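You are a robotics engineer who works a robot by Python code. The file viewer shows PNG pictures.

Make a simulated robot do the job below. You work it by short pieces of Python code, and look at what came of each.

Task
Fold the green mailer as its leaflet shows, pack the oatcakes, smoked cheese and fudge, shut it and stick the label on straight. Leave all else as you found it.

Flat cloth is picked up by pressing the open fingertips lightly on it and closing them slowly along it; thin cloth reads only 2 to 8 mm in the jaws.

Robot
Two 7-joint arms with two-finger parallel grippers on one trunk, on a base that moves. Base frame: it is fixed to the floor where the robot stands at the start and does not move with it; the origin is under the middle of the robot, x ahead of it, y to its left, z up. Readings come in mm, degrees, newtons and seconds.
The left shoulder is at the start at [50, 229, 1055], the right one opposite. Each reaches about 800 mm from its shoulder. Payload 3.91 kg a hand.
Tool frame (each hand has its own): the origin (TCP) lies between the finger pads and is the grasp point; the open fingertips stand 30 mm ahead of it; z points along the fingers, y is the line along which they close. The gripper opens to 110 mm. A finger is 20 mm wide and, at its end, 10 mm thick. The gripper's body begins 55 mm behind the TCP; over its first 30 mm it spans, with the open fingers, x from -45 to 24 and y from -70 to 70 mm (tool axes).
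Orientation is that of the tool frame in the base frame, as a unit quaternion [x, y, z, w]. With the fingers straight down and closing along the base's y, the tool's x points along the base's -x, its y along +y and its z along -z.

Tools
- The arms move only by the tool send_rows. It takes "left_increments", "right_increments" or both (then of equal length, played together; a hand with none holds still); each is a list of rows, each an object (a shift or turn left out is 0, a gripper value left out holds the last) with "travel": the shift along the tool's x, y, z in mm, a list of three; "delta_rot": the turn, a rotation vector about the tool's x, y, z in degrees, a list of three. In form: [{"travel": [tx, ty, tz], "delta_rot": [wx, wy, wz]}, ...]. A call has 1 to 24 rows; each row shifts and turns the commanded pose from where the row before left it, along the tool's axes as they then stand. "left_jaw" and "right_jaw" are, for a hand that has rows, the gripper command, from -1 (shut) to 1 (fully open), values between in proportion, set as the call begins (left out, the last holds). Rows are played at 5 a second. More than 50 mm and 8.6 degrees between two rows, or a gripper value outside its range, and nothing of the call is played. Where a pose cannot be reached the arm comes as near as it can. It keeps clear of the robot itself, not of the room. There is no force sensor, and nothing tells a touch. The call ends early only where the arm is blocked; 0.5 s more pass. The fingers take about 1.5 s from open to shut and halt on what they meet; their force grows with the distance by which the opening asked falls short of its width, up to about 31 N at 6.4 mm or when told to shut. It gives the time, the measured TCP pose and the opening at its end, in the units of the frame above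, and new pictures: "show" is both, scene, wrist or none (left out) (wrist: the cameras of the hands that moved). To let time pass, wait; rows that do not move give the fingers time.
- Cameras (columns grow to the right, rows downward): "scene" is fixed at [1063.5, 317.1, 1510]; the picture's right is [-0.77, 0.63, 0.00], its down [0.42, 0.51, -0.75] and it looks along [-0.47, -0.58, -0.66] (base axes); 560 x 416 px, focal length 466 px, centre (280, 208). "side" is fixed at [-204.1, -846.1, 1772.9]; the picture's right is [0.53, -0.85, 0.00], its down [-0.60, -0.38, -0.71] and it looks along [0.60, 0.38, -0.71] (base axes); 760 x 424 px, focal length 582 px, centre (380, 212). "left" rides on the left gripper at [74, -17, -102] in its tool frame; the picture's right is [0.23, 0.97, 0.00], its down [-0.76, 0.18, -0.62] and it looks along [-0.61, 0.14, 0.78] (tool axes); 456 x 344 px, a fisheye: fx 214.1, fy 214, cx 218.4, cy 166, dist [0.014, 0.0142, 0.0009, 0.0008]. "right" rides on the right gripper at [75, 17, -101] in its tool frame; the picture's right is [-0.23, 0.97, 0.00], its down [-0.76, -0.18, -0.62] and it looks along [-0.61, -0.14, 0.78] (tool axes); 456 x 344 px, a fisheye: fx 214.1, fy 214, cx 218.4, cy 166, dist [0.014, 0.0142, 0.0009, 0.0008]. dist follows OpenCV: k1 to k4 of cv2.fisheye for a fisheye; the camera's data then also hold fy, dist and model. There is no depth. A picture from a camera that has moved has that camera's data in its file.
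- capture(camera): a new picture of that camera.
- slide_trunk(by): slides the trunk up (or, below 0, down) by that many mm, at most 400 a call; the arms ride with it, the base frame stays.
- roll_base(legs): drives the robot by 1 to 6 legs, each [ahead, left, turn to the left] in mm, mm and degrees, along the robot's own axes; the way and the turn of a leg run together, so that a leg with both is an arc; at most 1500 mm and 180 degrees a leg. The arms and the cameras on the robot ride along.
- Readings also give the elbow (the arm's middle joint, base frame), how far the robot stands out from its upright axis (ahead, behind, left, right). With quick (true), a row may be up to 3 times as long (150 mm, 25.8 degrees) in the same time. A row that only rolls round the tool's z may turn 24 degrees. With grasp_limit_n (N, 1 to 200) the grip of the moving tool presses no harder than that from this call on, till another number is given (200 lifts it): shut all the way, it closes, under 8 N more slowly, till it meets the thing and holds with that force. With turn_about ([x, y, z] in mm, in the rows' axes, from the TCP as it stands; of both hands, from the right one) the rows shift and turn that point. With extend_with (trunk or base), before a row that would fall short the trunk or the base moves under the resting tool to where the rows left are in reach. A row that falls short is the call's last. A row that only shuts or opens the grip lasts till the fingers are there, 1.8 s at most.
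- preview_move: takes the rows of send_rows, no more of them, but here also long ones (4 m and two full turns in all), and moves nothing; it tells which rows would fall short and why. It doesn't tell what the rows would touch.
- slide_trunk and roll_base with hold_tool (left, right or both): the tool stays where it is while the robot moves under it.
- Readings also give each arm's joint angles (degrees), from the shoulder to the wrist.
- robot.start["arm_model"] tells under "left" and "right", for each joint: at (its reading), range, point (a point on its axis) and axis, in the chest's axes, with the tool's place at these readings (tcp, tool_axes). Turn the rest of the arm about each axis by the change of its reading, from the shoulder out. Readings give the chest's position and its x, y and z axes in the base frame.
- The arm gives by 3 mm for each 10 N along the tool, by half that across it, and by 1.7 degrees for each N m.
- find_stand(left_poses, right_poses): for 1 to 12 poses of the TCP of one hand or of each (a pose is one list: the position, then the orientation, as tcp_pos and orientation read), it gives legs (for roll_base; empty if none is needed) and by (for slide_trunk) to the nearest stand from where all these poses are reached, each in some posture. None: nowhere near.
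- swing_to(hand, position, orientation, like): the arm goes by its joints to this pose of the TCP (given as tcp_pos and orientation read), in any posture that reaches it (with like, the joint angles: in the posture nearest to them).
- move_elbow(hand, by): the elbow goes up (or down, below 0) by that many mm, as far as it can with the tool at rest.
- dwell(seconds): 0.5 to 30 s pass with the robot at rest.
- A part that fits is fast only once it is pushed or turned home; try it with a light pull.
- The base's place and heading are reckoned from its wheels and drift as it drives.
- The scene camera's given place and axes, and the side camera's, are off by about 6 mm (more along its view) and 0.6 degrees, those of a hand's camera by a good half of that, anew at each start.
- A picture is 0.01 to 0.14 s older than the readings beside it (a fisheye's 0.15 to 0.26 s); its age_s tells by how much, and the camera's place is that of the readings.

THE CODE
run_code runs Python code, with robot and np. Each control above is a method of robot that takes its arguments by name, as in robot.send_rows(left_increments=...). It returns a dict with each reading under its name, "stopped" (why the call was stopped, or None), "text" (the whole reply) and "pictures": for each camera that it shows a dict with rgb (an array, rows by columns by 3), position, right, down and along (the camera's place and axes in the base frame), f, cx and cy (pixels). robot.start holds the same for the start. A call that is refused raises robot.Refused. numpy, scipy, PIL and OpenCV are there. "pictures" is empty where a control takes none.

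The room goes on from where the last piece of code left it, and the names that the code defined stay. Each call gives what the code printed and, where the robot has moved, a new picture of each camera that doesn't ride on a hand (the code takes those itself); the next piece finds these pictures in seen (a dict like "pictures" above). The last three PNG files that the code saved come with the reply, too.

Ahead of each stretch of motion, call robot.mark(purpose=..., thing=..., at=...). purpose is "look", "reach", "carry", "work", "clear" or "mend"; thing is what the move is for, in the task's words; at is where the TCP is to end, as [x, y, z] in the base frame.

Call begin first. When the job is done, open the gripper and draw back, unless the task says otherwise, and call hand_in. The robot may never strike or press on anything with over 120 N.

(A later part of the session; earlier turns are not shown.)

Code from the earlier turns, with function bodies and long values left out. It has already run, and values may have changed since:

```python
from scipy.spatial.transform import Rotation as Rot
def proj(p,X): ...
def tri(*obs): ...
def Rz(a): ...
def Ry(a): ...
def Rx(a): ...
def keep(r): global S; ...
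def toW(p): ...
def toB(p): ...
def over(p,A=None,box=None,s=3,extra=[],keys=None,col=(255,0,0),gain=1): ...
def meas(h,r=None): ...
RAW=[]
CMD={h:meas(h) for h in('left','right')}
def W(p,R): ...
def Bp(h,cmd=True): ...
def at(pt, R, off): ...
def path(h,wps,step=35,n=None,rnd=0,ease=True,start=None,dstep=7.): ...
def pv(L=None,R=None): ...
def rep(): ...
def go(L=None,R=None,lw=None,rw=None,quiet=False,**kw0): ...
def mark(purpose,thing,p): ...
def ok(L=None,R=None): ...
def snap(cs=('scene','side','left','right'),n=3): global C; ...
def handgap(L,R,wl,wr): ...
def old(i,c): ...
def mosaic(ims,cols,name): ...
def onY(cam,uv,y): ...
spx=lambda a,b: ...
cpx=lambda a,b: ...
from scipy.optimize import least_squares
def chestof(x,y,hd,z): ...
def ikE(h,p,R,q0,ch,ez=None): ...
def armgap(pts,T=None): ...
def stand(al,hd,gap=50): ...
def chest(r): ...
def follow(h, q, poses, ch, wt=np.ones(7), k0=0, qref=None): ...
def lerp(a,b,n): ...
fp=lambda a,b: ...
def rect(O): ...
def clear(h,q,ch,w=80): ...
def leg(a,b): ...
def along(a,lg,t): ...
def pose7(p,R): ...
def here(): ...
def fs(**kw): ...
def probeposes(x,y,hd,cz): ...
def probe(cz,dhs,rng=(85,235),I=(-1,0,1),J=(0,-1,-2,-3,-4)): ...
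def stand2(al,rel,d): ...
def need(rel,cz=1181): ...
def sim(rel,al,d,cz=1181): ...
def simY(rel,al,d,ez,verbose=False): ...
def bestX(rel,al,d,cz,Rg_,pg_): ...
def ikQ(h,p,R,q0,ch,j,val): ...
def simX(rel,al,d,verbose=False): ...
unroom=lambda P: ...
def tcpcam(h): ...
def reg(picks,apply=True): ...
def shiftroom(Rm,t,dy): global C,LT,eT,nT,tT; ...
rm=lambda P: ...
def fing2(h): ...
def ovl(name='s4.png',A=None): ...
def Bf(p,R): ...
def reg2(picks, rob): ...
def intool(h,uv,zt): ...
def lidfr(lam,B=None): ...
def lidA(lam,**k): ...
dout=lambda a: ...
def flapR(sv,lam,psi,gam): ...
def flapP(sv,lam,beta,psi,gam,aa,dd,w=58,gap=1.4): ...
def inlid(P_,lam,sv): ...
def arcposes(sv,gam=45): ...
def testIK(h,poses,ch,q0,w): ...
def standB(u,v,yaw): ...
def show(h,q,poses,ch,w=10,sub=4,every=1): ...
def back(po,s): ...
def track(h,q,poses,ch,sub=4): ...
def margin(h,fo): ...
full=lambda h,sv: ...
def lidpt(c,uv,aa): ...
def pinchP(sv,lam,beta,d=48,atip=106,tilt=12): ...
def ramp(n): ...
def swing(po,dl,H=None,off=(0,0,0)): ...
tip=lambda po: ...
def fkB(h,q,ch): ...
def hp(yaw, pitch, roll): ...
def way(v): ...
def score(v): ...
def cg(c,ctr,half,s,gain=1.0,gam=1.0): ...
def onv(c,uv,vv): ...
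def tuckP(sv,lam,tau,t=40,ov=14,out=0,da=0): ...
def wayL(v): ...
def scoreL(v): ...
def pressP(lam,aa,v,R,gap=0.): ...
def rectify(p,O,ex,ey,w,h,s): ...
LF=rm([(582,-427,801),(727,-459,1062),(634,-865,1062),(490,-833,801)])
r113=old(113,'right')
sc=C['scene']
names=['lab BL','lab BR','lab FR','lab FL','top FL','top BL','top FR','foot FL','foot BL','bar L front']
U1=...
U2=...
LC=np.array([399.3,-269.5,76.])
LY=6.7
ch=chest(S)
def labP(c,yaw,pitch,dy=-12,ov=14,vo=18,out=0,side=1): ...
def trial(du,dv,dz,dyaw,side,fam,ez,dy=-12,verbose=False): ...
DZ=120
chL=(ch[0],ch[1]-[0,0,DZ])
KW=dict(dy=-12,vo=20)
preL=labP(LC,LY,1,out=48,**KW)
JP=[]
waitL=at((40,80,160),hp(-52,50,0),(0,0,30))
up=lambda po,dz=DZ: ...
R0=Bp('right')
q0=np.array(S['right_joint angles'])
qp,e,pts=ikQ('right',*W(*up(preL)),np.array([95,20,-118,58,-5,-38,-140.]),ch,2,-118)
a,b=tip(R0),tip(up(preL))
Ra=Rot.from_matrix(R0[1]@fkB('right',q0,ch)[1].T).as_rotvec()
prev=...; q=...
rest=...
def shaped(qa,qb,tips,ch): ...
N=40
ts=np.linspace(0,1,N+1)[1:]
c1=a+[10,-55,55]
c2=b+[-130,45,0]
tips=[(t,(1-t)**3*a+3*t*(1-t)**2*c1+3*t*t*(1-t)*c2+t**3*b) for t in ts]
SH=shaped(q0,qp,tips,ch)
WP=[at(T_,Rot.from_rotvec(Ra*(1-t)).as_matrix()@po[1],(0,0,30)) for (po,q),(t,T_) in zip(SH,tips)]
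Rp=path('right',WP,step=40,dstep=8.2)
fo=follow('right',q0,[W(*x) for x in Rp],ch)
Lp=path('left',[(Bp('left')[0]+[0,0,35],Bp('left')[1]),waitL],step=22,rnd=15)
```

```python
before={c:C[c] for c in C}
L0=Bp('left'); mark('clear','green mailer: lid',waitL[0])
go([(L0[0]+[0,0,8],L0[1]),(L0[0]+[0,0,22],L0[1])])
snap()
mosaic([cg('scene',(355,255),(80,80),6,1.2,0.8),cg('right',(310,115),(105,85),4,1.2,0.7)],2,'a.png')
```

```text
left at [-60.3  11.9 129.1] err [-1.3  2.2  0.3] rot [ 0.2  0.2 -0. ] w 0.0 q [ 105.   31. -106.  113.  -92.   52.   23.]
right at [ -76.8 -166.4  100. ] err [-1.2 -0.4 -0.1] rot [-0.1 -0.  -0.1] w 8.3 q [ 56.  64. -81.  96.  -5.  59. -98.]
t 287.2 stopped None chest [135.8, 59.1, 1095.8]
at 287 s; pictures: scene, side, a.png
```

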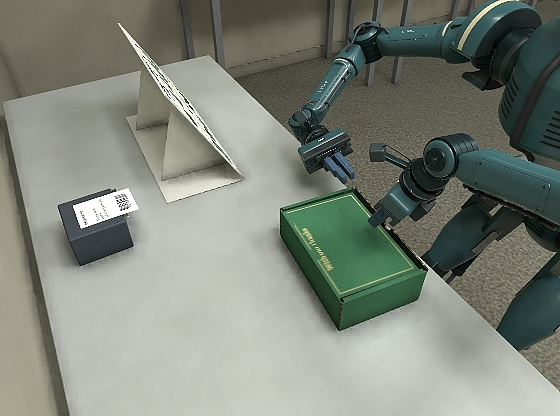

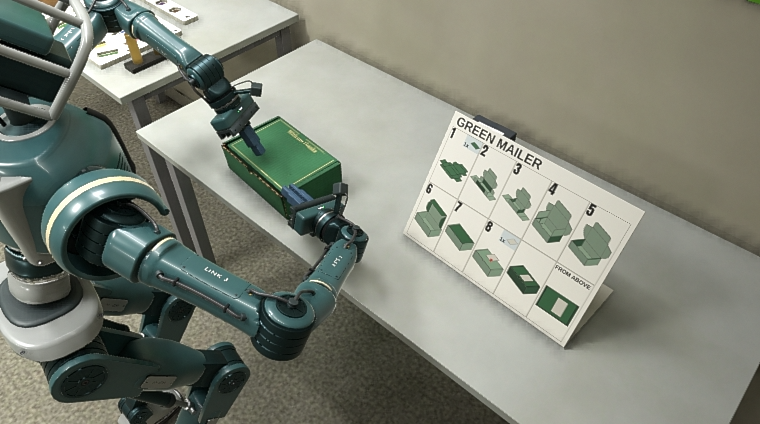

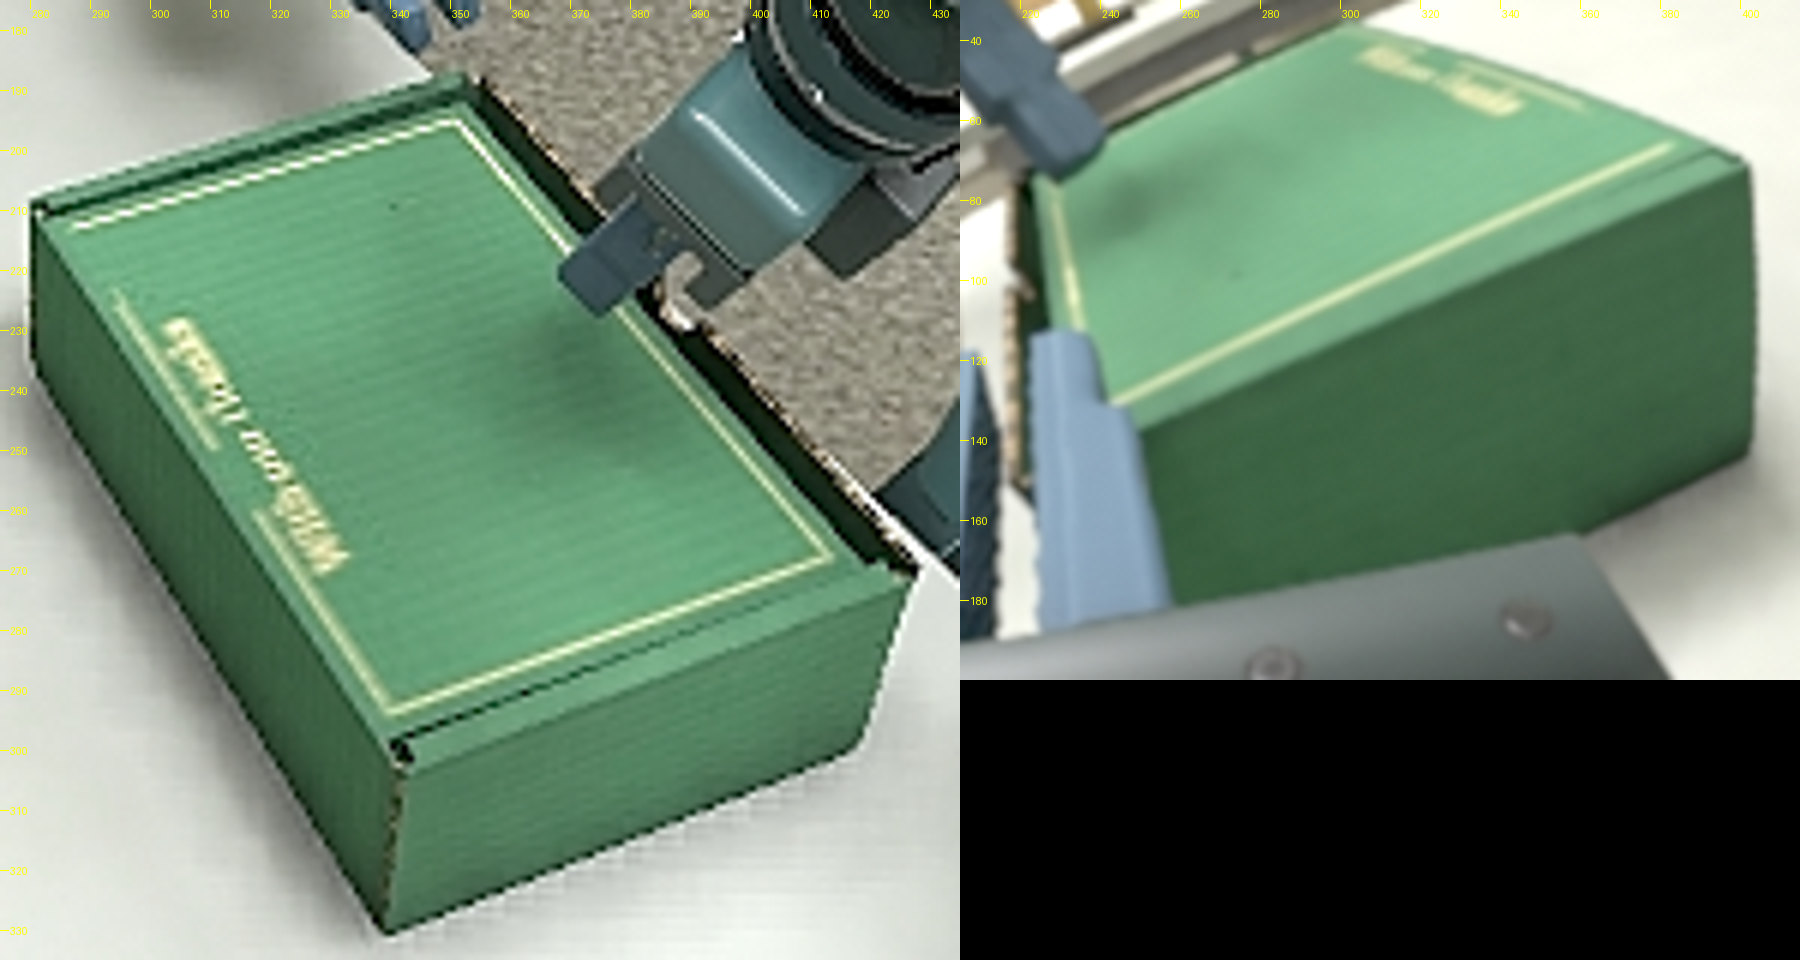

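```python
Lp=path('left',[waitL],step=18)
assert ok(Lp,Rp); print(len(Lp),handgap(Lp,Rp,0,26))
mark('reach','label',labP(LC,LY,1,**KW)[0])
go(Lp,Rp,rw=26)
A_=lidA(0,Dl=90,Dr=90,tuck=88)
snap()
def labq(c,yaw,pitch=0): return toW(np.array([[57,38,0],[57,-38,0],[-57,-38,0],[-57,38,0],[57,38,0.]])@(Rz(yaw)@Ry(pitch)).T+c)
LFq=np.vstack([LF,LF[:1]])
def view(extra=[],name='s4.png'):
    ex=list(extra)+[LFq]+fing2('left')+fing2('right')
    mosaic([over(C['scene'],A_,None,1.63,extra=ex,keys=['lid','F','B','Sl','Sr']),over(C['side'],A_,(100,0,660,416),1.63,extra=ex,keys=['lid','F','B','Sl','Sr']),over(C['left'],A_,None,2,extra=ex,keys=['lid','F','B','Sl','Sr']),over(C['right'],A_,None,2,extra=ex,keys=['lid','F','B','Sl','Sr'])],2,name)
view([labq(LC,LY)])
```

```text
18 rows: every row is in reach
9 132
left at [ 27.9  96.7 184. ] err [-0.2  1.5  1. ] rot [ 0.4 -0.1  0.2] w 0.0 q [ 106.   45. -103.  106.  -88.   46.   11.]
right at [ 274.3 -250.2  198.1] err [-2.3 -2.7  0. ] rot [ 0.   0.  -0.1] w 26.4 q [  98.   27. -126.   64.   -8.  -41. -142.]
t 291.3 stopped None chest [139.0, 58.5, 1095.1]
at 291 s; pictures: scene, side, s4.png
```

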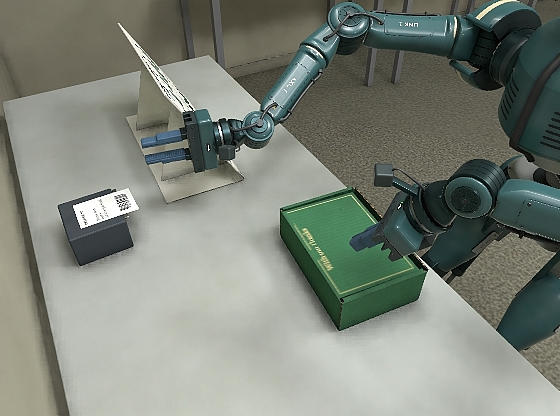

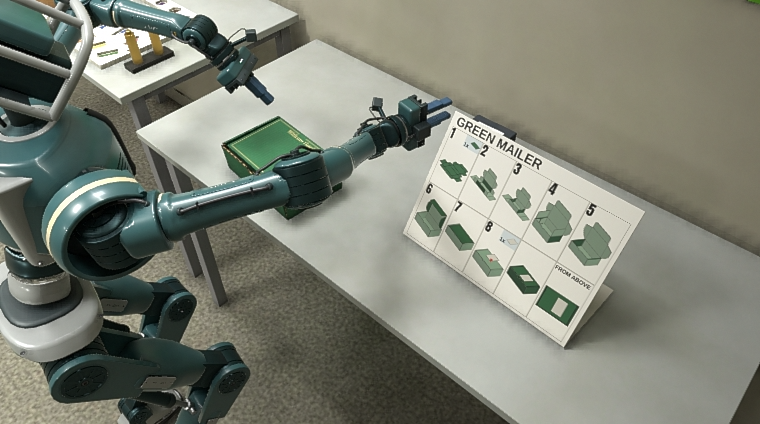

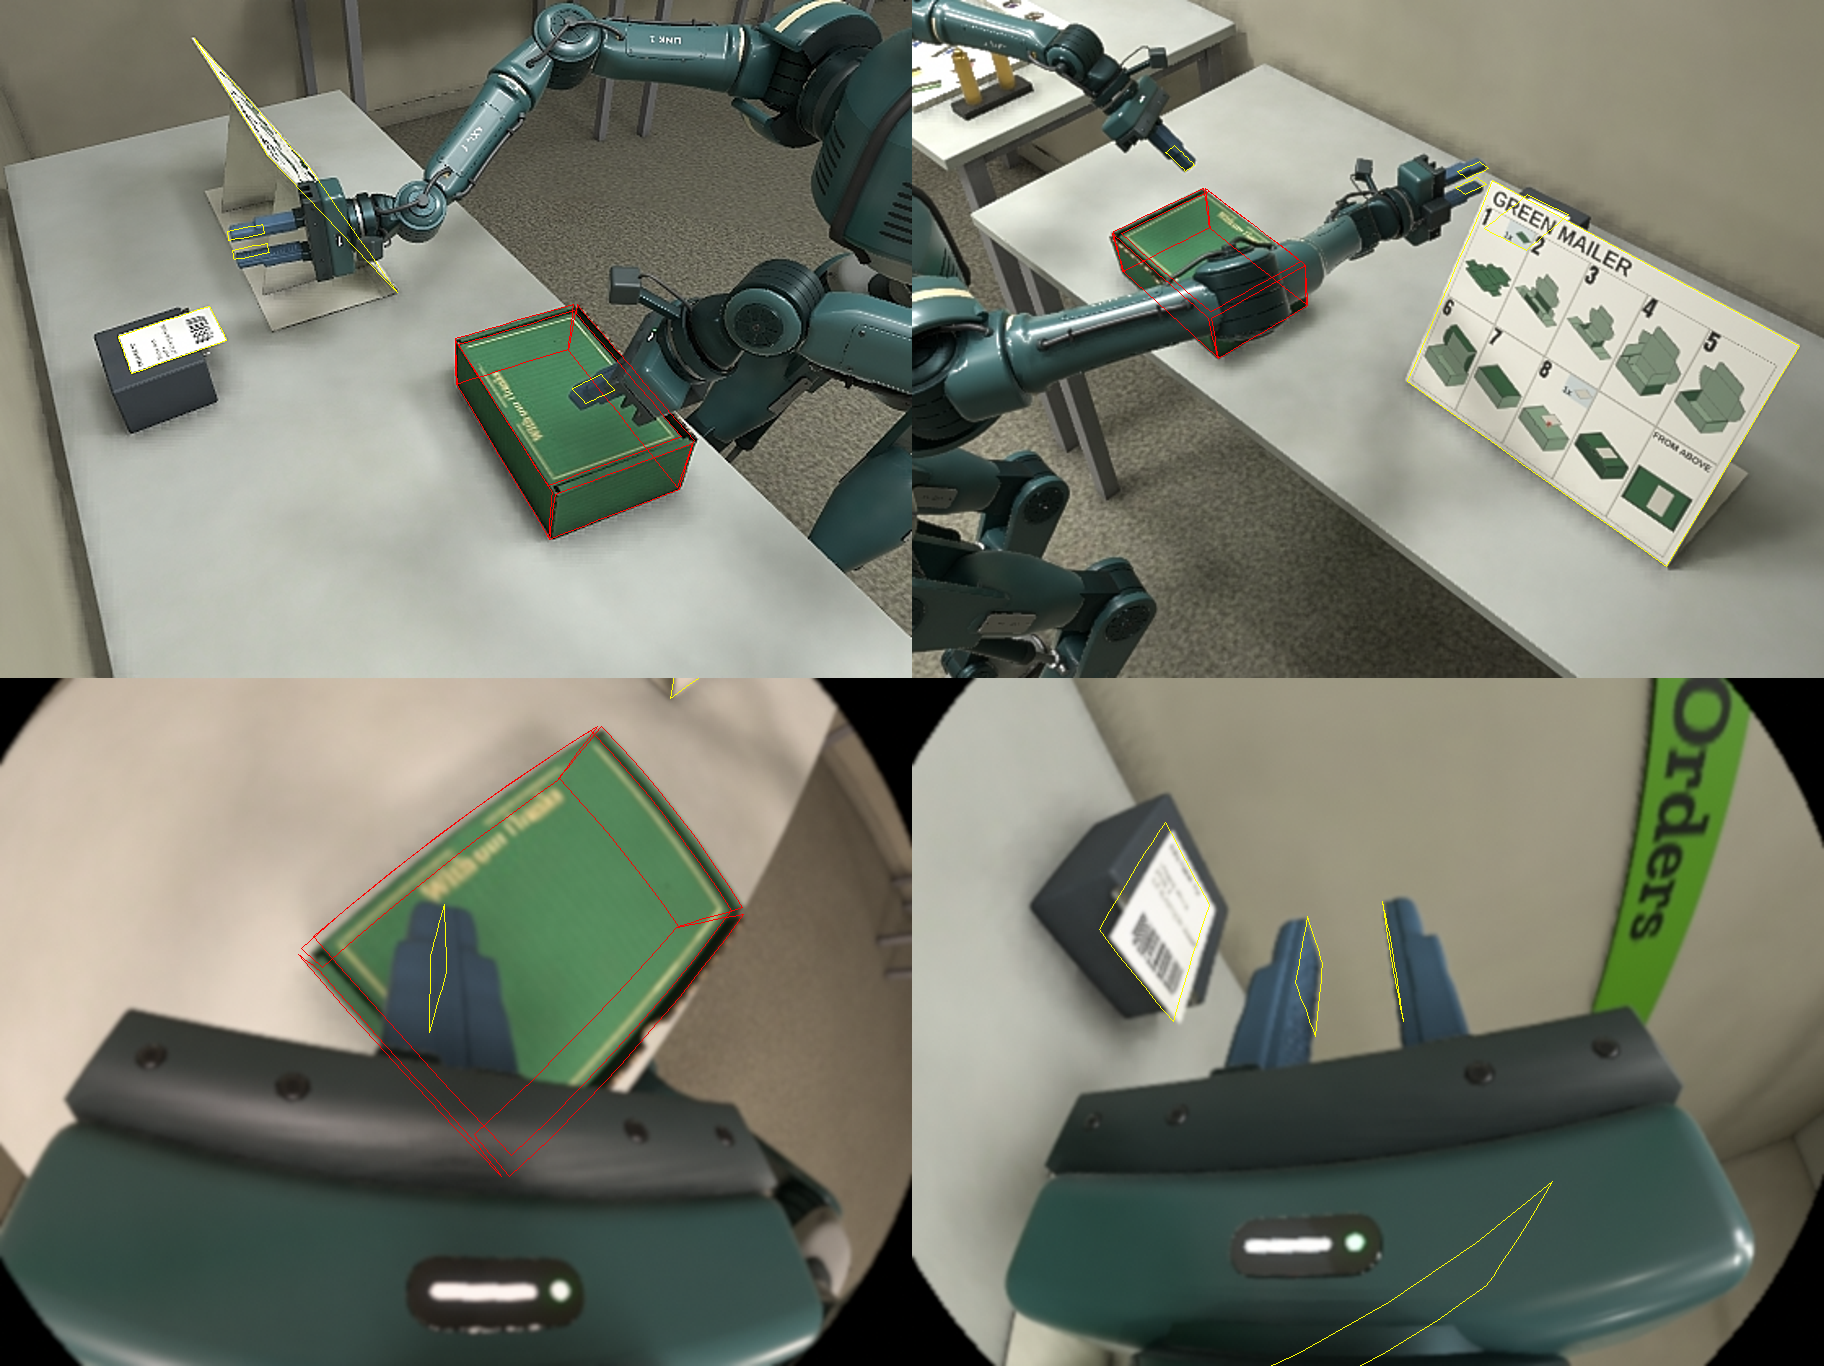

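```python
iLab2=len(RAW)-1
mosaic([cg('right',(112,115),(58,62),12)],1,'a.png')
```

```text
at 291 s; pictures: a.png
```

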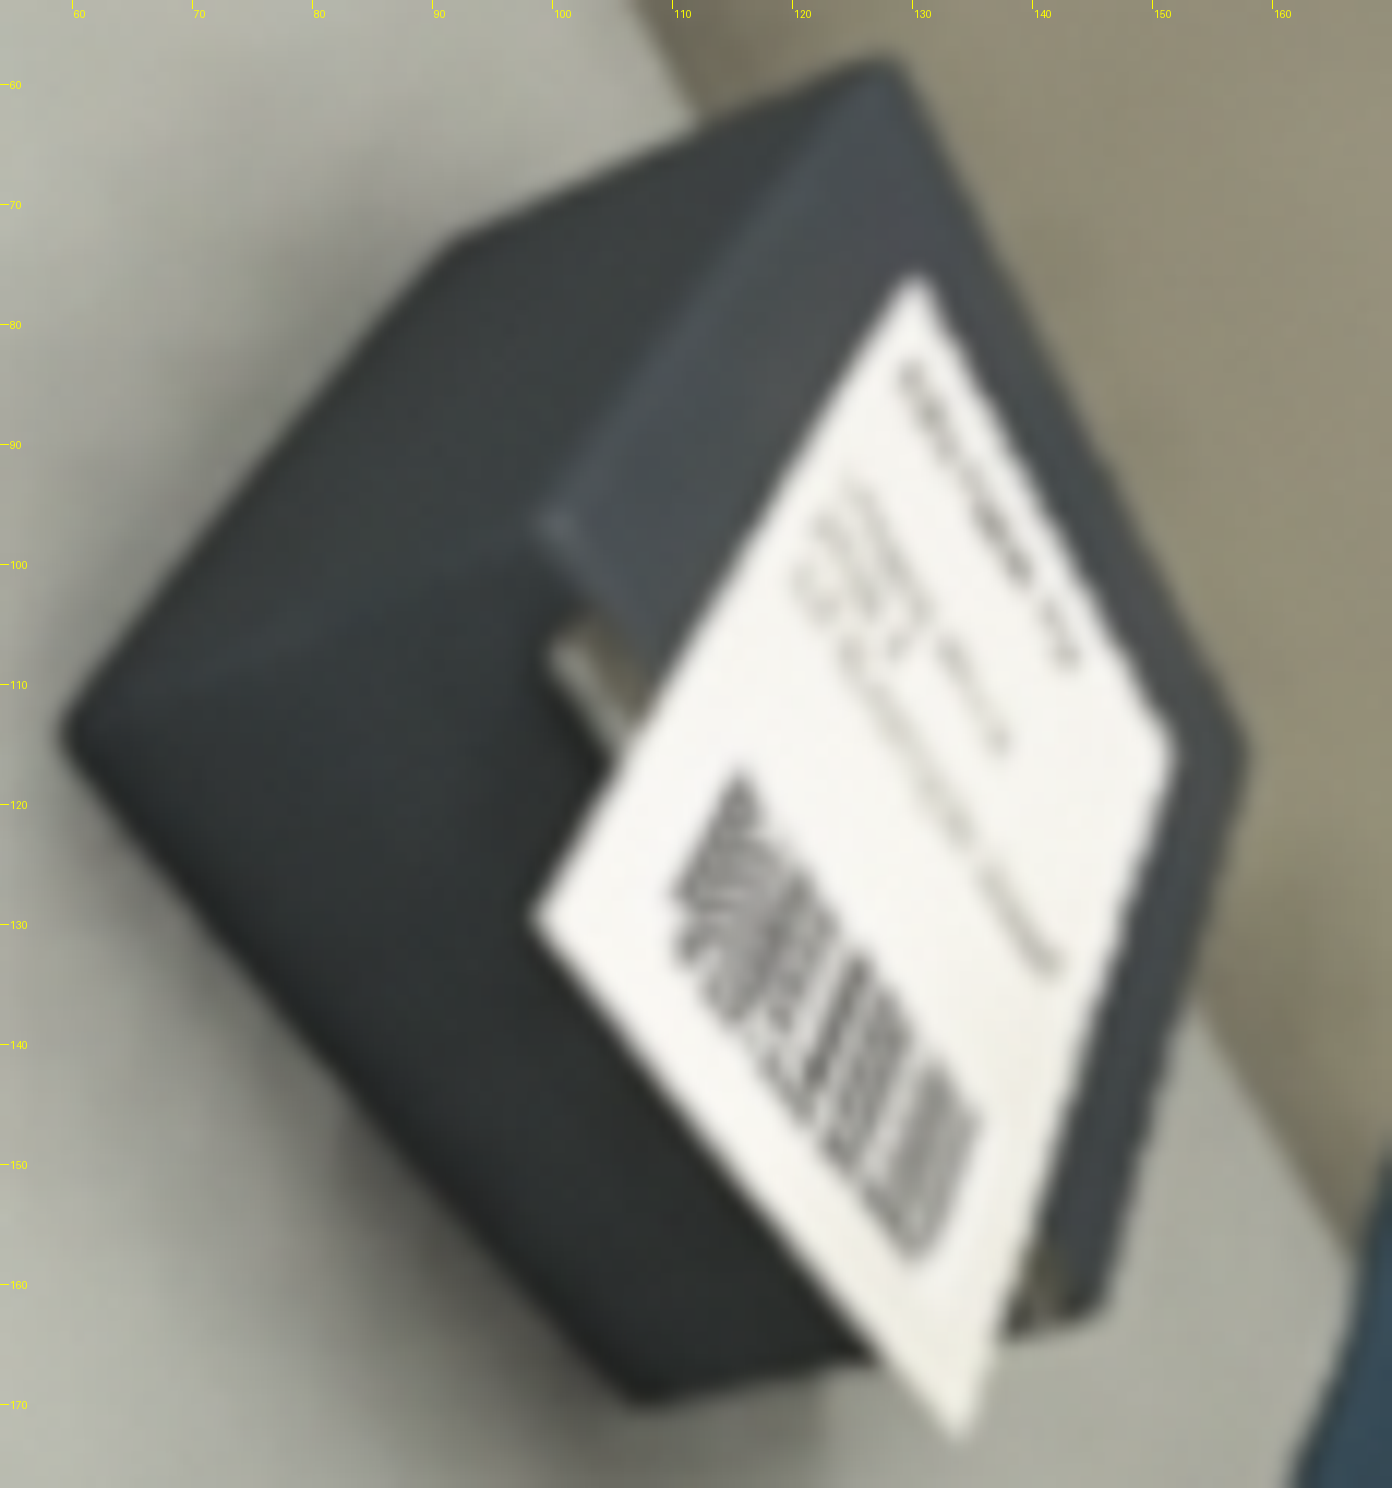

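```python
U3=[(130.3,75),(152.2,115.7),(134,173.8),(97.7,129.2)]
for n_,a,b,c in zip(names,U1,U2,U3):
    print(n_,toB(tri((sc,a),(C['right'],c))[0]),toB(tri((r113,b),(C['right'],c))[0]))
def labfit(obs,x0,free,Lw=(57,38)):
    x0=np.array(x0,float)
    def f(y):
        x=x0.copy(); x[free]=y; Q_=toW(np.array([[1,1,0],[1,-1,0],[-1,-1,0],[-1,1,0.]])*[*Lw,0]@(Rz(x[3])@Ry(x[4])@Rx(x[5])).T+x[:3])
        return np.concatenate([proj(p,Q_[i])-uv for p,U in obs for i,uv in enumerate(U) if uv is not None])
    s=least_squares(f,x0[free]); x=x0.copy(); x[free]=s.x; return x,s.fun
print(labfit([(C['right'],U3)],[*LC,LY,0,0],[0,1,2,3]))
print(labfit([(C['right'],U3)],[*LC,LY,0,0],[0,1,2,3,4,5]))
print(labfit([(sc,U1)],[*LC,LY,0,0],[0,1,2,3]))
q=np.array(S['right_joint angles']); ch=chest(S)
for dz in(0,60,116): print(clear('right',q,(ch[0],ch[1]-[0,0,dz]),30))
```

```text
lab BL [ 452.8 -229.3   75.8] [ 449.2 -228.1   80.1]
lab BR [ 459.9 -304.3   78.1] [ 458.  -302.2   81. ]
lab FR [ 347.1 -316.9   77.3] [ 344.5 -313.6   81.6]
lab FL [ 338.3 -242.4   75.8] [ 335.5 -240.    80.7]
(array([ 399.6, -274.5,   78.5,    6.4,    0. ,    0. ]), array([-0.4, -0.2, -0.6,  0.2,  0.2,  0.5,  0.5, -0.4]))
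(array([ 401.8, -275.6,   77.2,    6.6,   -1. ,   -0.6]), array([-0. ,  0. ,  0. , -0.1, -0. ,  0.1,  0. , -0. ]))
Traceback (most recent call last):
  File "code235", line 12, in <module>
    print(labfit([(sc,U1)],[*LC,LY,0,0],[0,1,2,3]))
          ~~~~~~^^^^^^^^^^^^^^^^^^^^^^^^^^^^^^^^^^
  File "code235", line 9, in labfit
    s=least_squares(f,x0[free]); x=x0.copy(); x[free]=s.x; return x,s.fun
  File "code235", line 8, in f
    return np.concatenate([proj(p,Q_[i])-uv for p,U in obs for i,uv in enumerate(U) if uv is not None])
                                  ~~^^^
IndexError: index 4 is out of bounds for axis 0 with size 4
at 291 s; pictures: none, as the robot has not moved
```

```python
LC=np.array([400.,-274.5,78.]); LY=6.5
q=np.array(S['right_joint angles']); ch=chest(S)
for dz in(0,60,116): print(clear('right',q,(ch[0],ch[1]-[0,0,dz]),30))
keep(robot.slide_trunk(by=-114,hold_tool='left')); print(S['stopped'],S['chest position'],S['stands out'])
for h in('left','right'): CMD[h]=meas(h)
rep(); snap(); view([labq(LC,LY)])
```

```text
(array([ 818., -384., 1001.]), 'box', 109, 100, 'leaf', 40, 78)
(array([ 818., -384.,  941.]), 'box', 68, 61, 'leaf', 46, 60)
(array([ 818., -384.,  885.]), 'box', 50, 43, 'leaf', 48, 48)
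None [136.6, 59.7, 981.6] [802.0, 295.0, 490.0, 427.0]
left at [ 27.1  95.3 184.8] err [0. 0. 0.] rot [0. 0. 0.] w 0.0 q [115.  43. -96. 100. -75.  58.   7.]
right at [ 276.  -249.4   84.5] err [0. 0. 0.] rot [0. 0. 0.] w 26.4 q [  98.   27. -126.   63.   -8.  -41. -142.]
t 293.6 stopped None chest [136.6, 59.7, 981.6]
at 294 s; pictures: scene, side, s4.png
```

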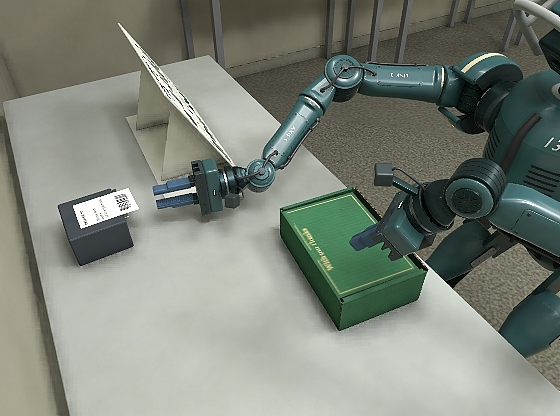

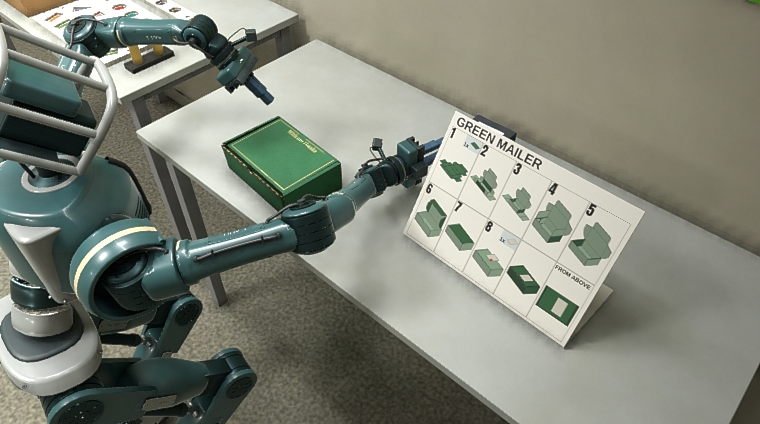

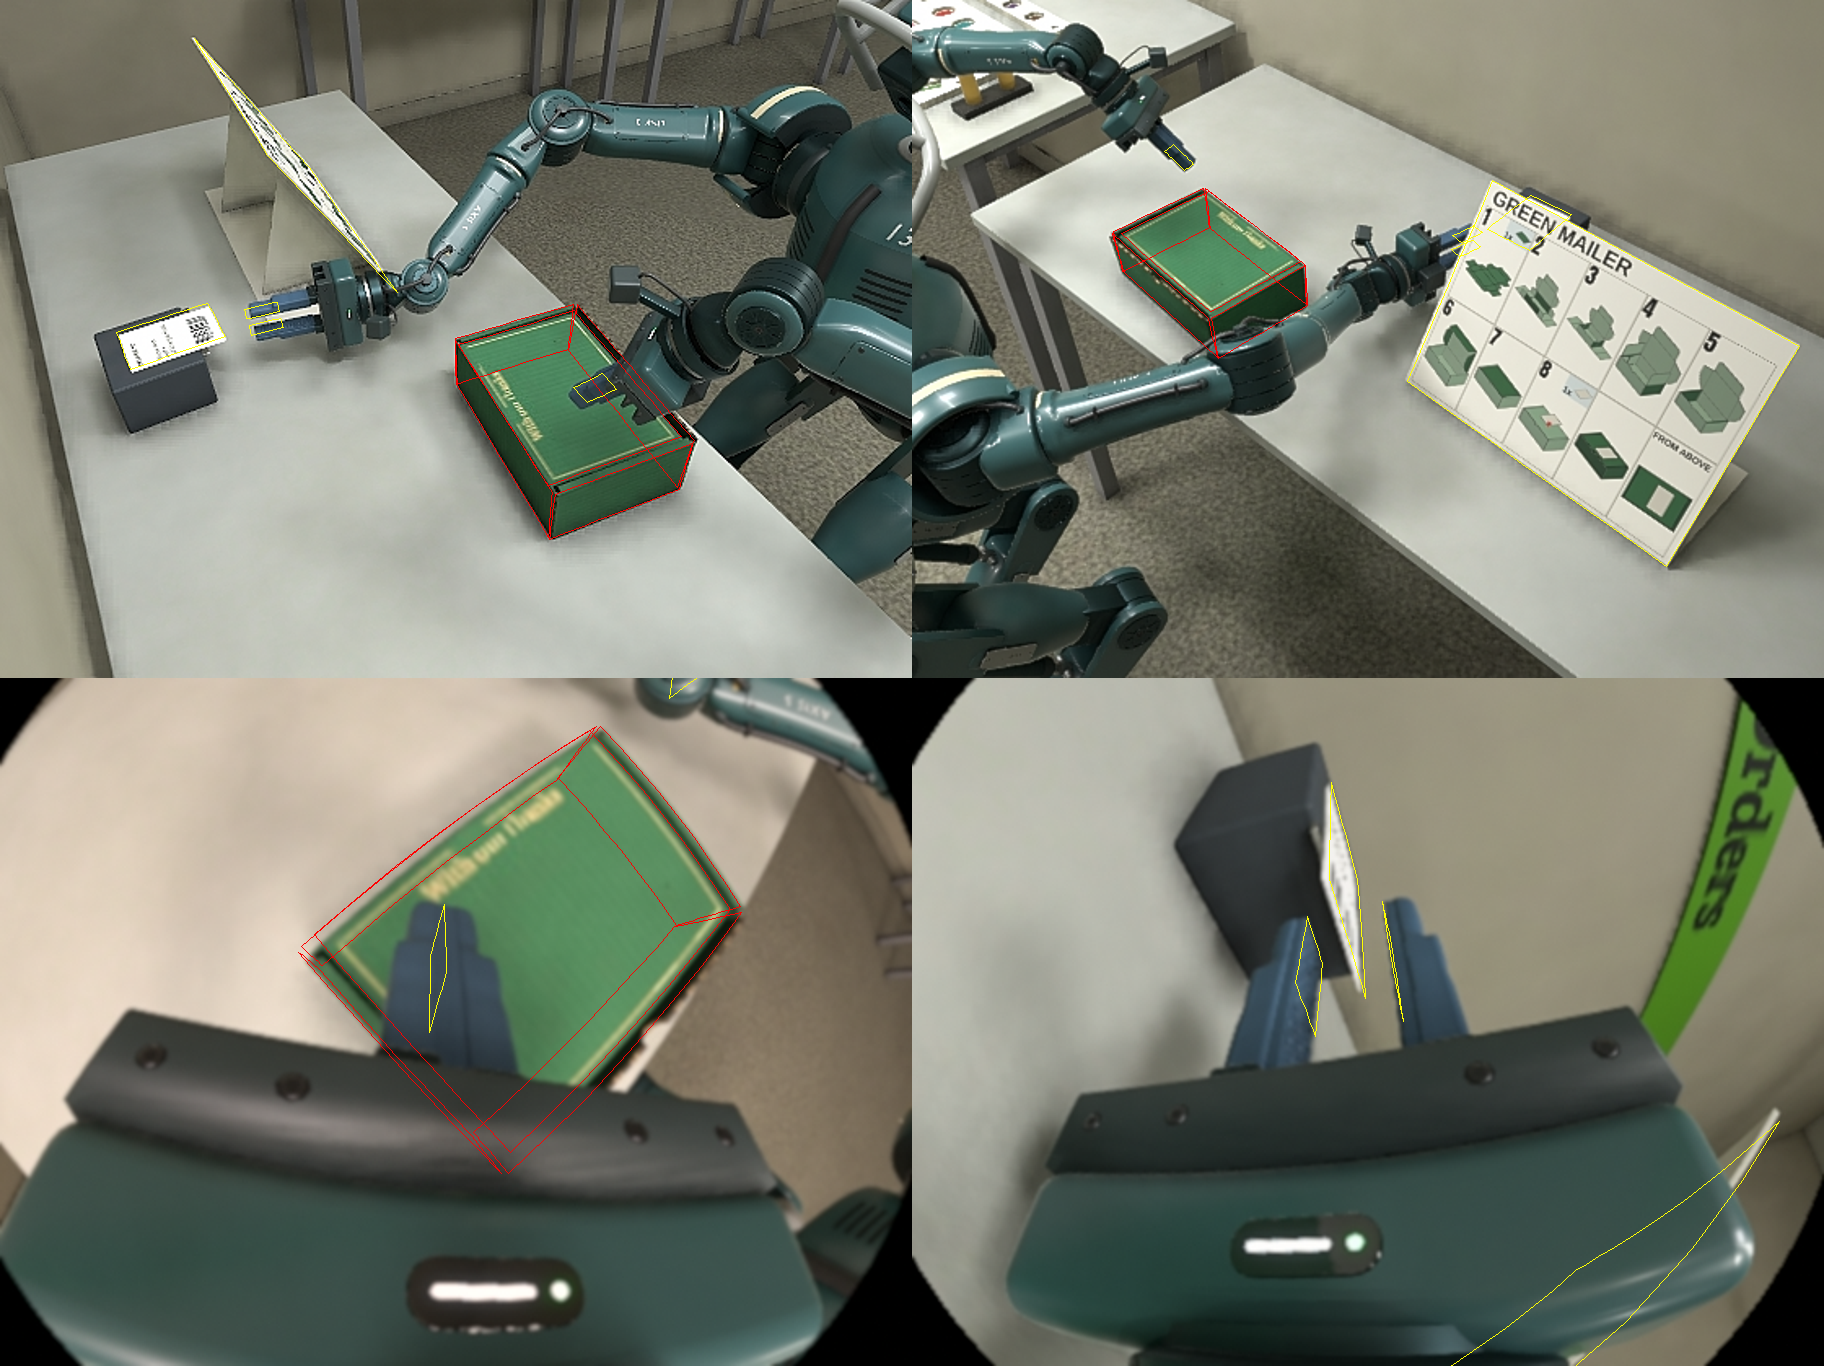

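```python
mosaic([cg('right',(212,105),(40,62),12),cg('scene',(140,205),(40,28),11)],2,'a.png')
print(proj(C['right'],labq(LC,LY)))
```

```text
[[209.6  52.3]
 [222.7 100.5]
 [227.  160.3]
 [208.7 101. ]
 [209.6  52.3]]
at 294 s; pictures: a.png
```

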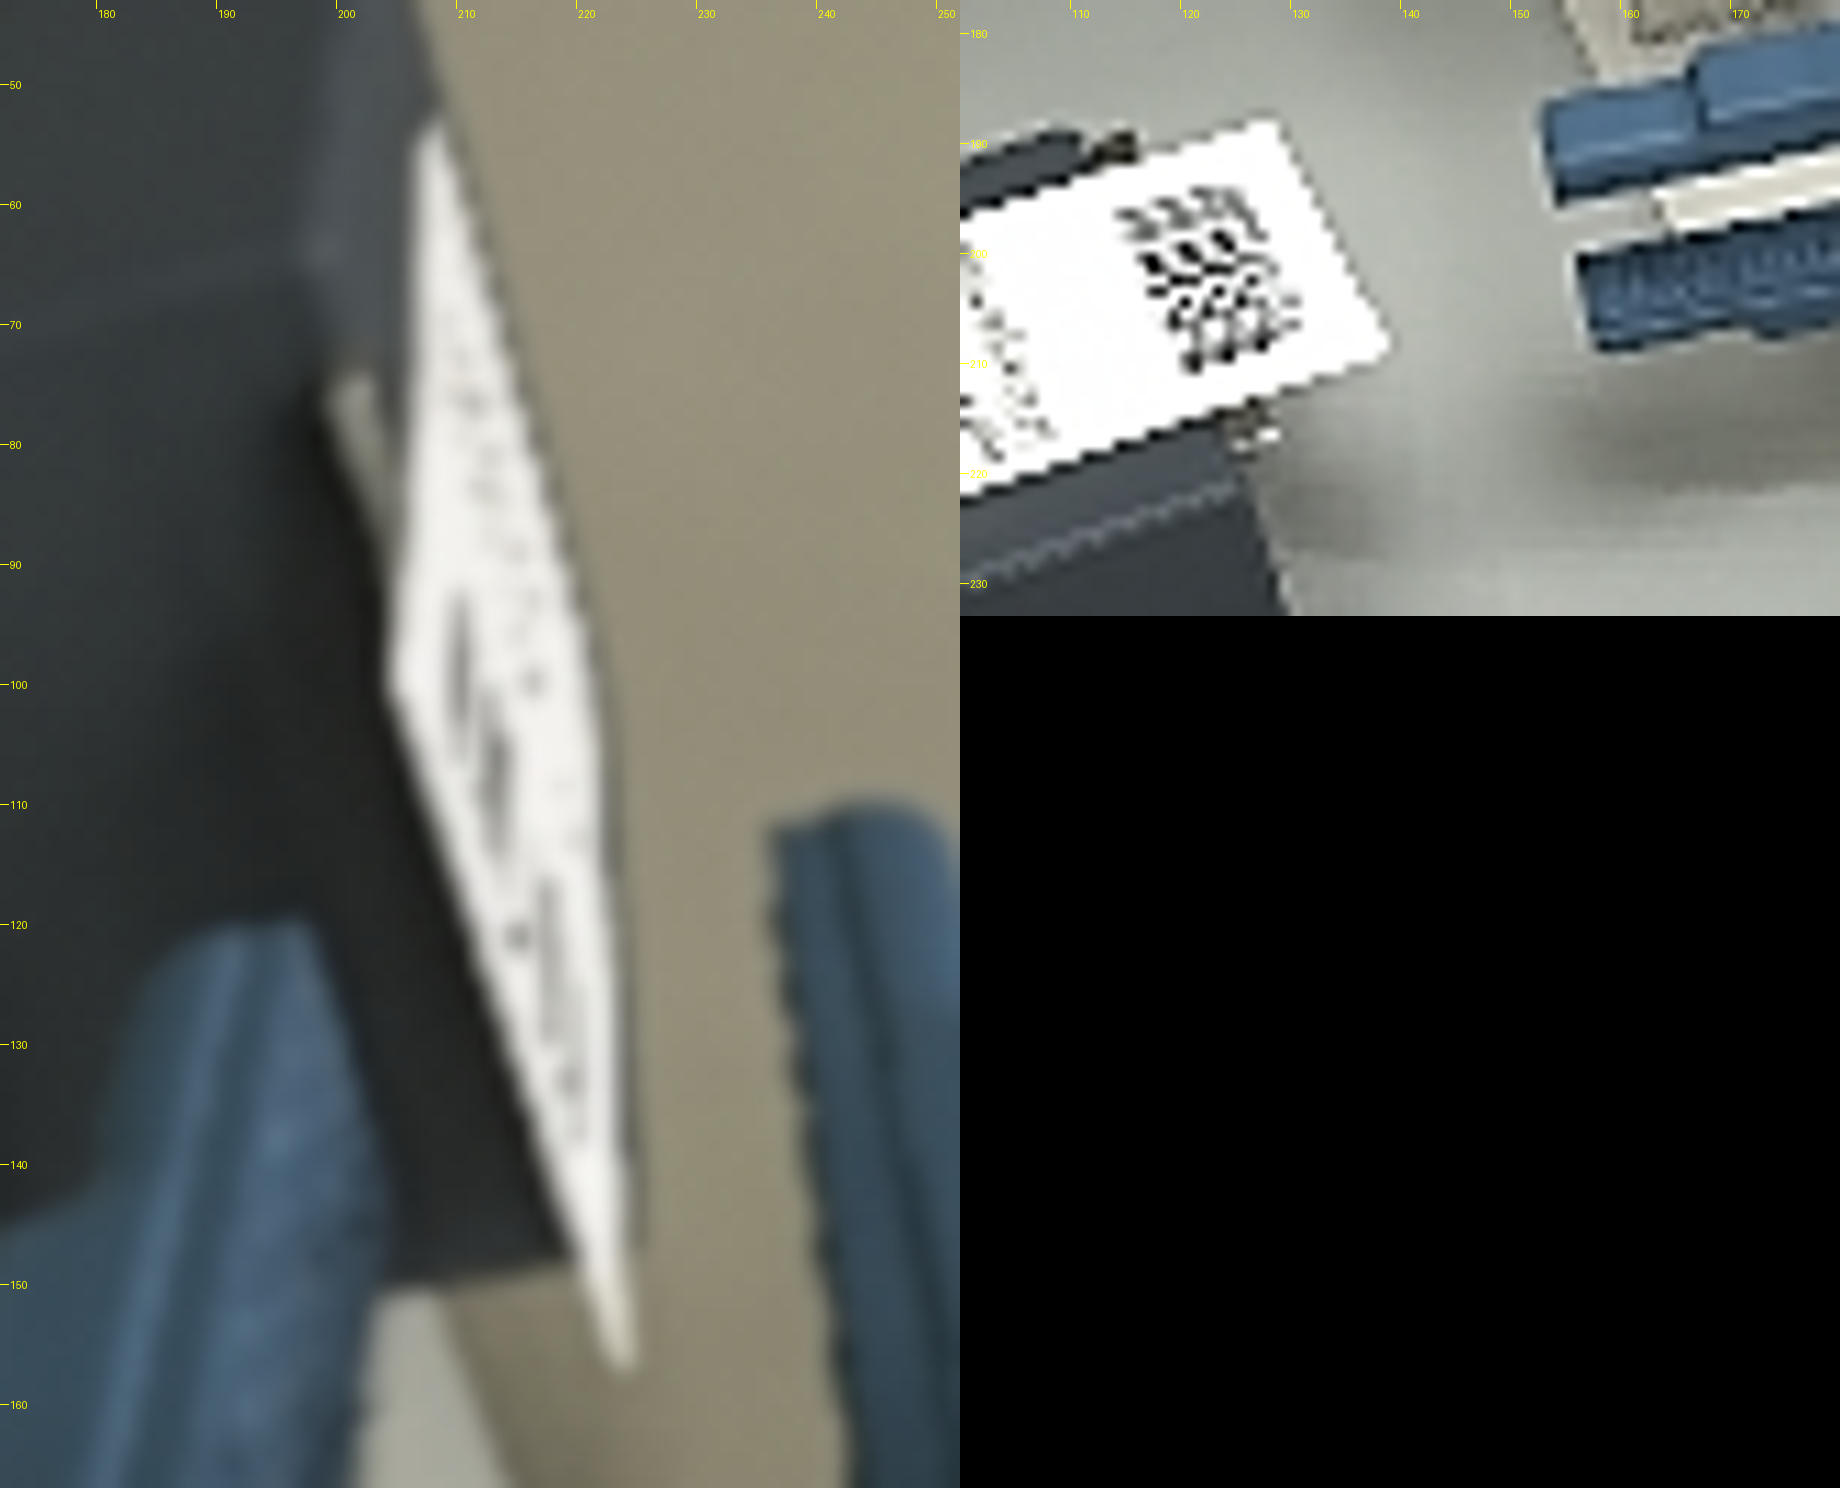

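```python
U4=[(207.8,52.5),(221.3,100),(224.3,158.5),(204,100)]; rA=old(iLab2,'right')
for i in range(4): print(toB(tri((rA,U3[i]),(C['right'],U4[i]))[0]),tri((rA,U3[i]),(C['right'],U4[i]))[1])
print(labfit([(C['right'],U4),(rA,U3)],[*LC,LY,0,0],[0,1,2,3,4,5]))
print(labfit([(C['right'],U4)],[*LC,LY,0,0],[0,1,2,3,4,5]))
print('bar',toB(tri((rA,(99.5,107)),(C['right'],(199.3,75.5)))[0]))
p,R=tcpcam('right'); print(Bf(p,R), Bp('right'))
```

```text
[ 460.  -232.2   74.9] [array([-0.1, -0.3]), array([0.1, 0.3])]
[ 469.3 -309.4   75.4] [array([-0.1, -0.4]), array([0.1, 0.4])]
[ 352.4 -321.2   74.8] [array([-0.1, -0.8]), array([0.1, 0.9])]
[ 343.6 -244.7   73.6] [array([-0.3, -0.9]), array([0.3, 1.1])]
(array([ 404.5, -276. ,   75.2,    6.4,   -0.9,   -0.9]), array([ 0.3,  0.5,  0.7,  0.3,  0. ,  0.3,  0.4,  1.1, -0.6,  0.1, -0.5, -0.4, -0.5, -1.2, -0.2, -1. ]))
(array([ 403.8, -274.9,   75. ,    6.3,   -0.6,   -0.8]), array([-0.2, -0. ,  0.2,  0. , -0.1,  0. ,  0.1, -0. ]))
bar [ 367.5 -230.8   71.6]
(array([ 278.4, -248.1,   85.7]), array([[ 0.1,  0. ,  1. ],
       [ 1. , -0. , -0.1],
       [-0. ,  1. , -0. ]])) (array([ 276. , -249.4,   84.5]), array([[ 0.1,  0. ,  1. ],
       [ 1. , -0. , -0.1],
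       [-0. ,  1. , -0. ]]))
at 294 s; pictures: none, as the robot has not moved
```

```python
LC=np.array([404.,-275.2,74.6]); LY=6.4; KW=dict(dy=-12,vo=20,ov=16)
offc=Bf(*tcpcam('right'))[0]-Bp('right')[0]
cmdp=lambda po:(po[0]-offc,po[1])
pk=cmdp(labP(LC+[0,0,0.7],LY,0,**KW))
Rp=path('right',[back(pk,26),pk],step=18,rnd=6)
rest=[cmdp(x) for x in [labP(LC+[-40,15,18],LY,2,**KW),labP((230,-150,125),3,6,**KW),labP((0,-20,115),0,10,**KW),labP((0,-20,90),0,10,**KW),labP((0,-20,90),0,10,out=35,**KW)]]
r=pv(None,Rp+rest)
fo=track('right',np.array(S['right_joint angles']),[Bp('right')]+Rp+rest,chest(S),5)
for f_ in fo[20::5]: print(np.round(f_[0]),round(f_[2],1),clear('right',f_[0],chest(S),26)[1:])
```

```text
10 rows: every row is in reach
[  90.   17. -124.   39.  -14.  -29. -135.] 0.0 ('box', 60, 62, 'leaf', 42, 32)
[  89.   15. -124.   34.  -15.  -27. -134.] 0.0 ('box', 63, 66, 'leaf', 42, 32)
[  98.   24. -126.   59.   -4.  -38. -144.] 0.0 ('box', 49, 41, 'leaf', 53, 53)
[ 112.   24. -124.   97.   16.  -71. -156.] 0.0 ('box', 1, 10, 'leaf', 176, 231)
[ 113.    0. -109.  123.   40. -115. -144.] 6.9 ('box', 14, 125, 'leaf', 368, 313)
[ 113.   -3. -114.  122.   41. -115. -138.] 0.4 ('box', 1, 116, 'leaf', 359, 318)
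[ 120.   -9. -114.  125.   51. -115. -130.] 2.1 ('box', 4, 150, 'leaf', 382, 360)
at 294 s; pictures: scene, side
```

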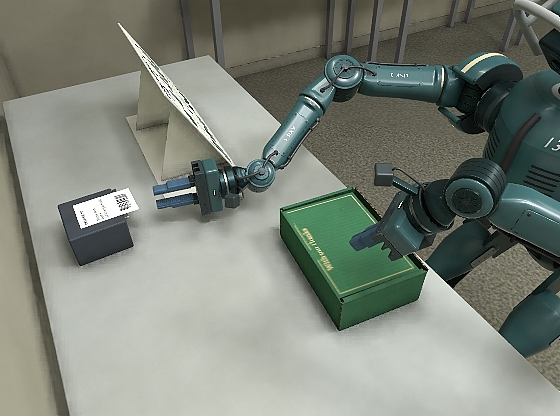

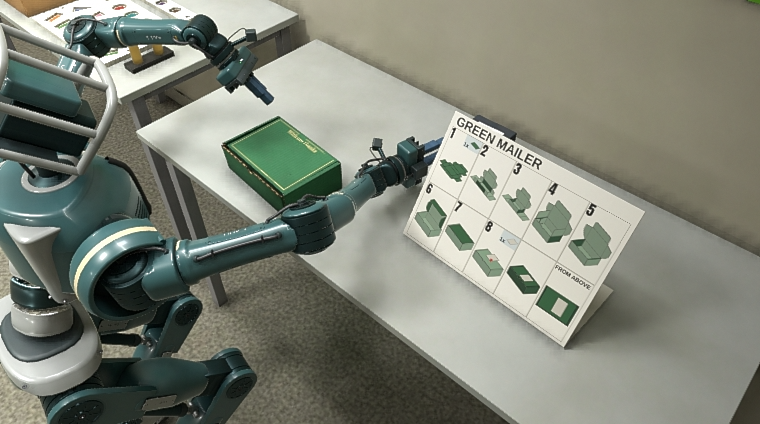

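```python
assert ok(None,Rp)
mark('reach','label',pk[0])
go(None,Rp)
snap(('right','scene'))
mosaic([over(C['right'],None,(160,30,280,200),7,extra=[labq(LC,LY)]+fing2('right')),cg('scene',(135,205),(40,28),11)],2,'a.png')
print(Bf(*tcpcam('right'))[0],pk[0]+offc)
```

```text
5 rows: every row is in reach
left at [ 27.4  97.  183.3] err [ 0.3  1.7 -1.5] rot [0.  0.2 0.1] w 0.0 q [115.  43. -96. 100. -75.  58.   7.]
right at [ 328.9 -256.7   74.2] err [0.1 1.5 0.1] rot [ 0.2 -0.2  0.2] w 26.4 q [  89.   15. -123.   34.  -16.  -27. -133.]
t 295.0 stopped None chest [136.7, 59.6, 981.6]
[ 332.4 -256.5   75.5] [ 331.2 -257.    75.3]
at 295 s; pictures: scene, side, a.png
```

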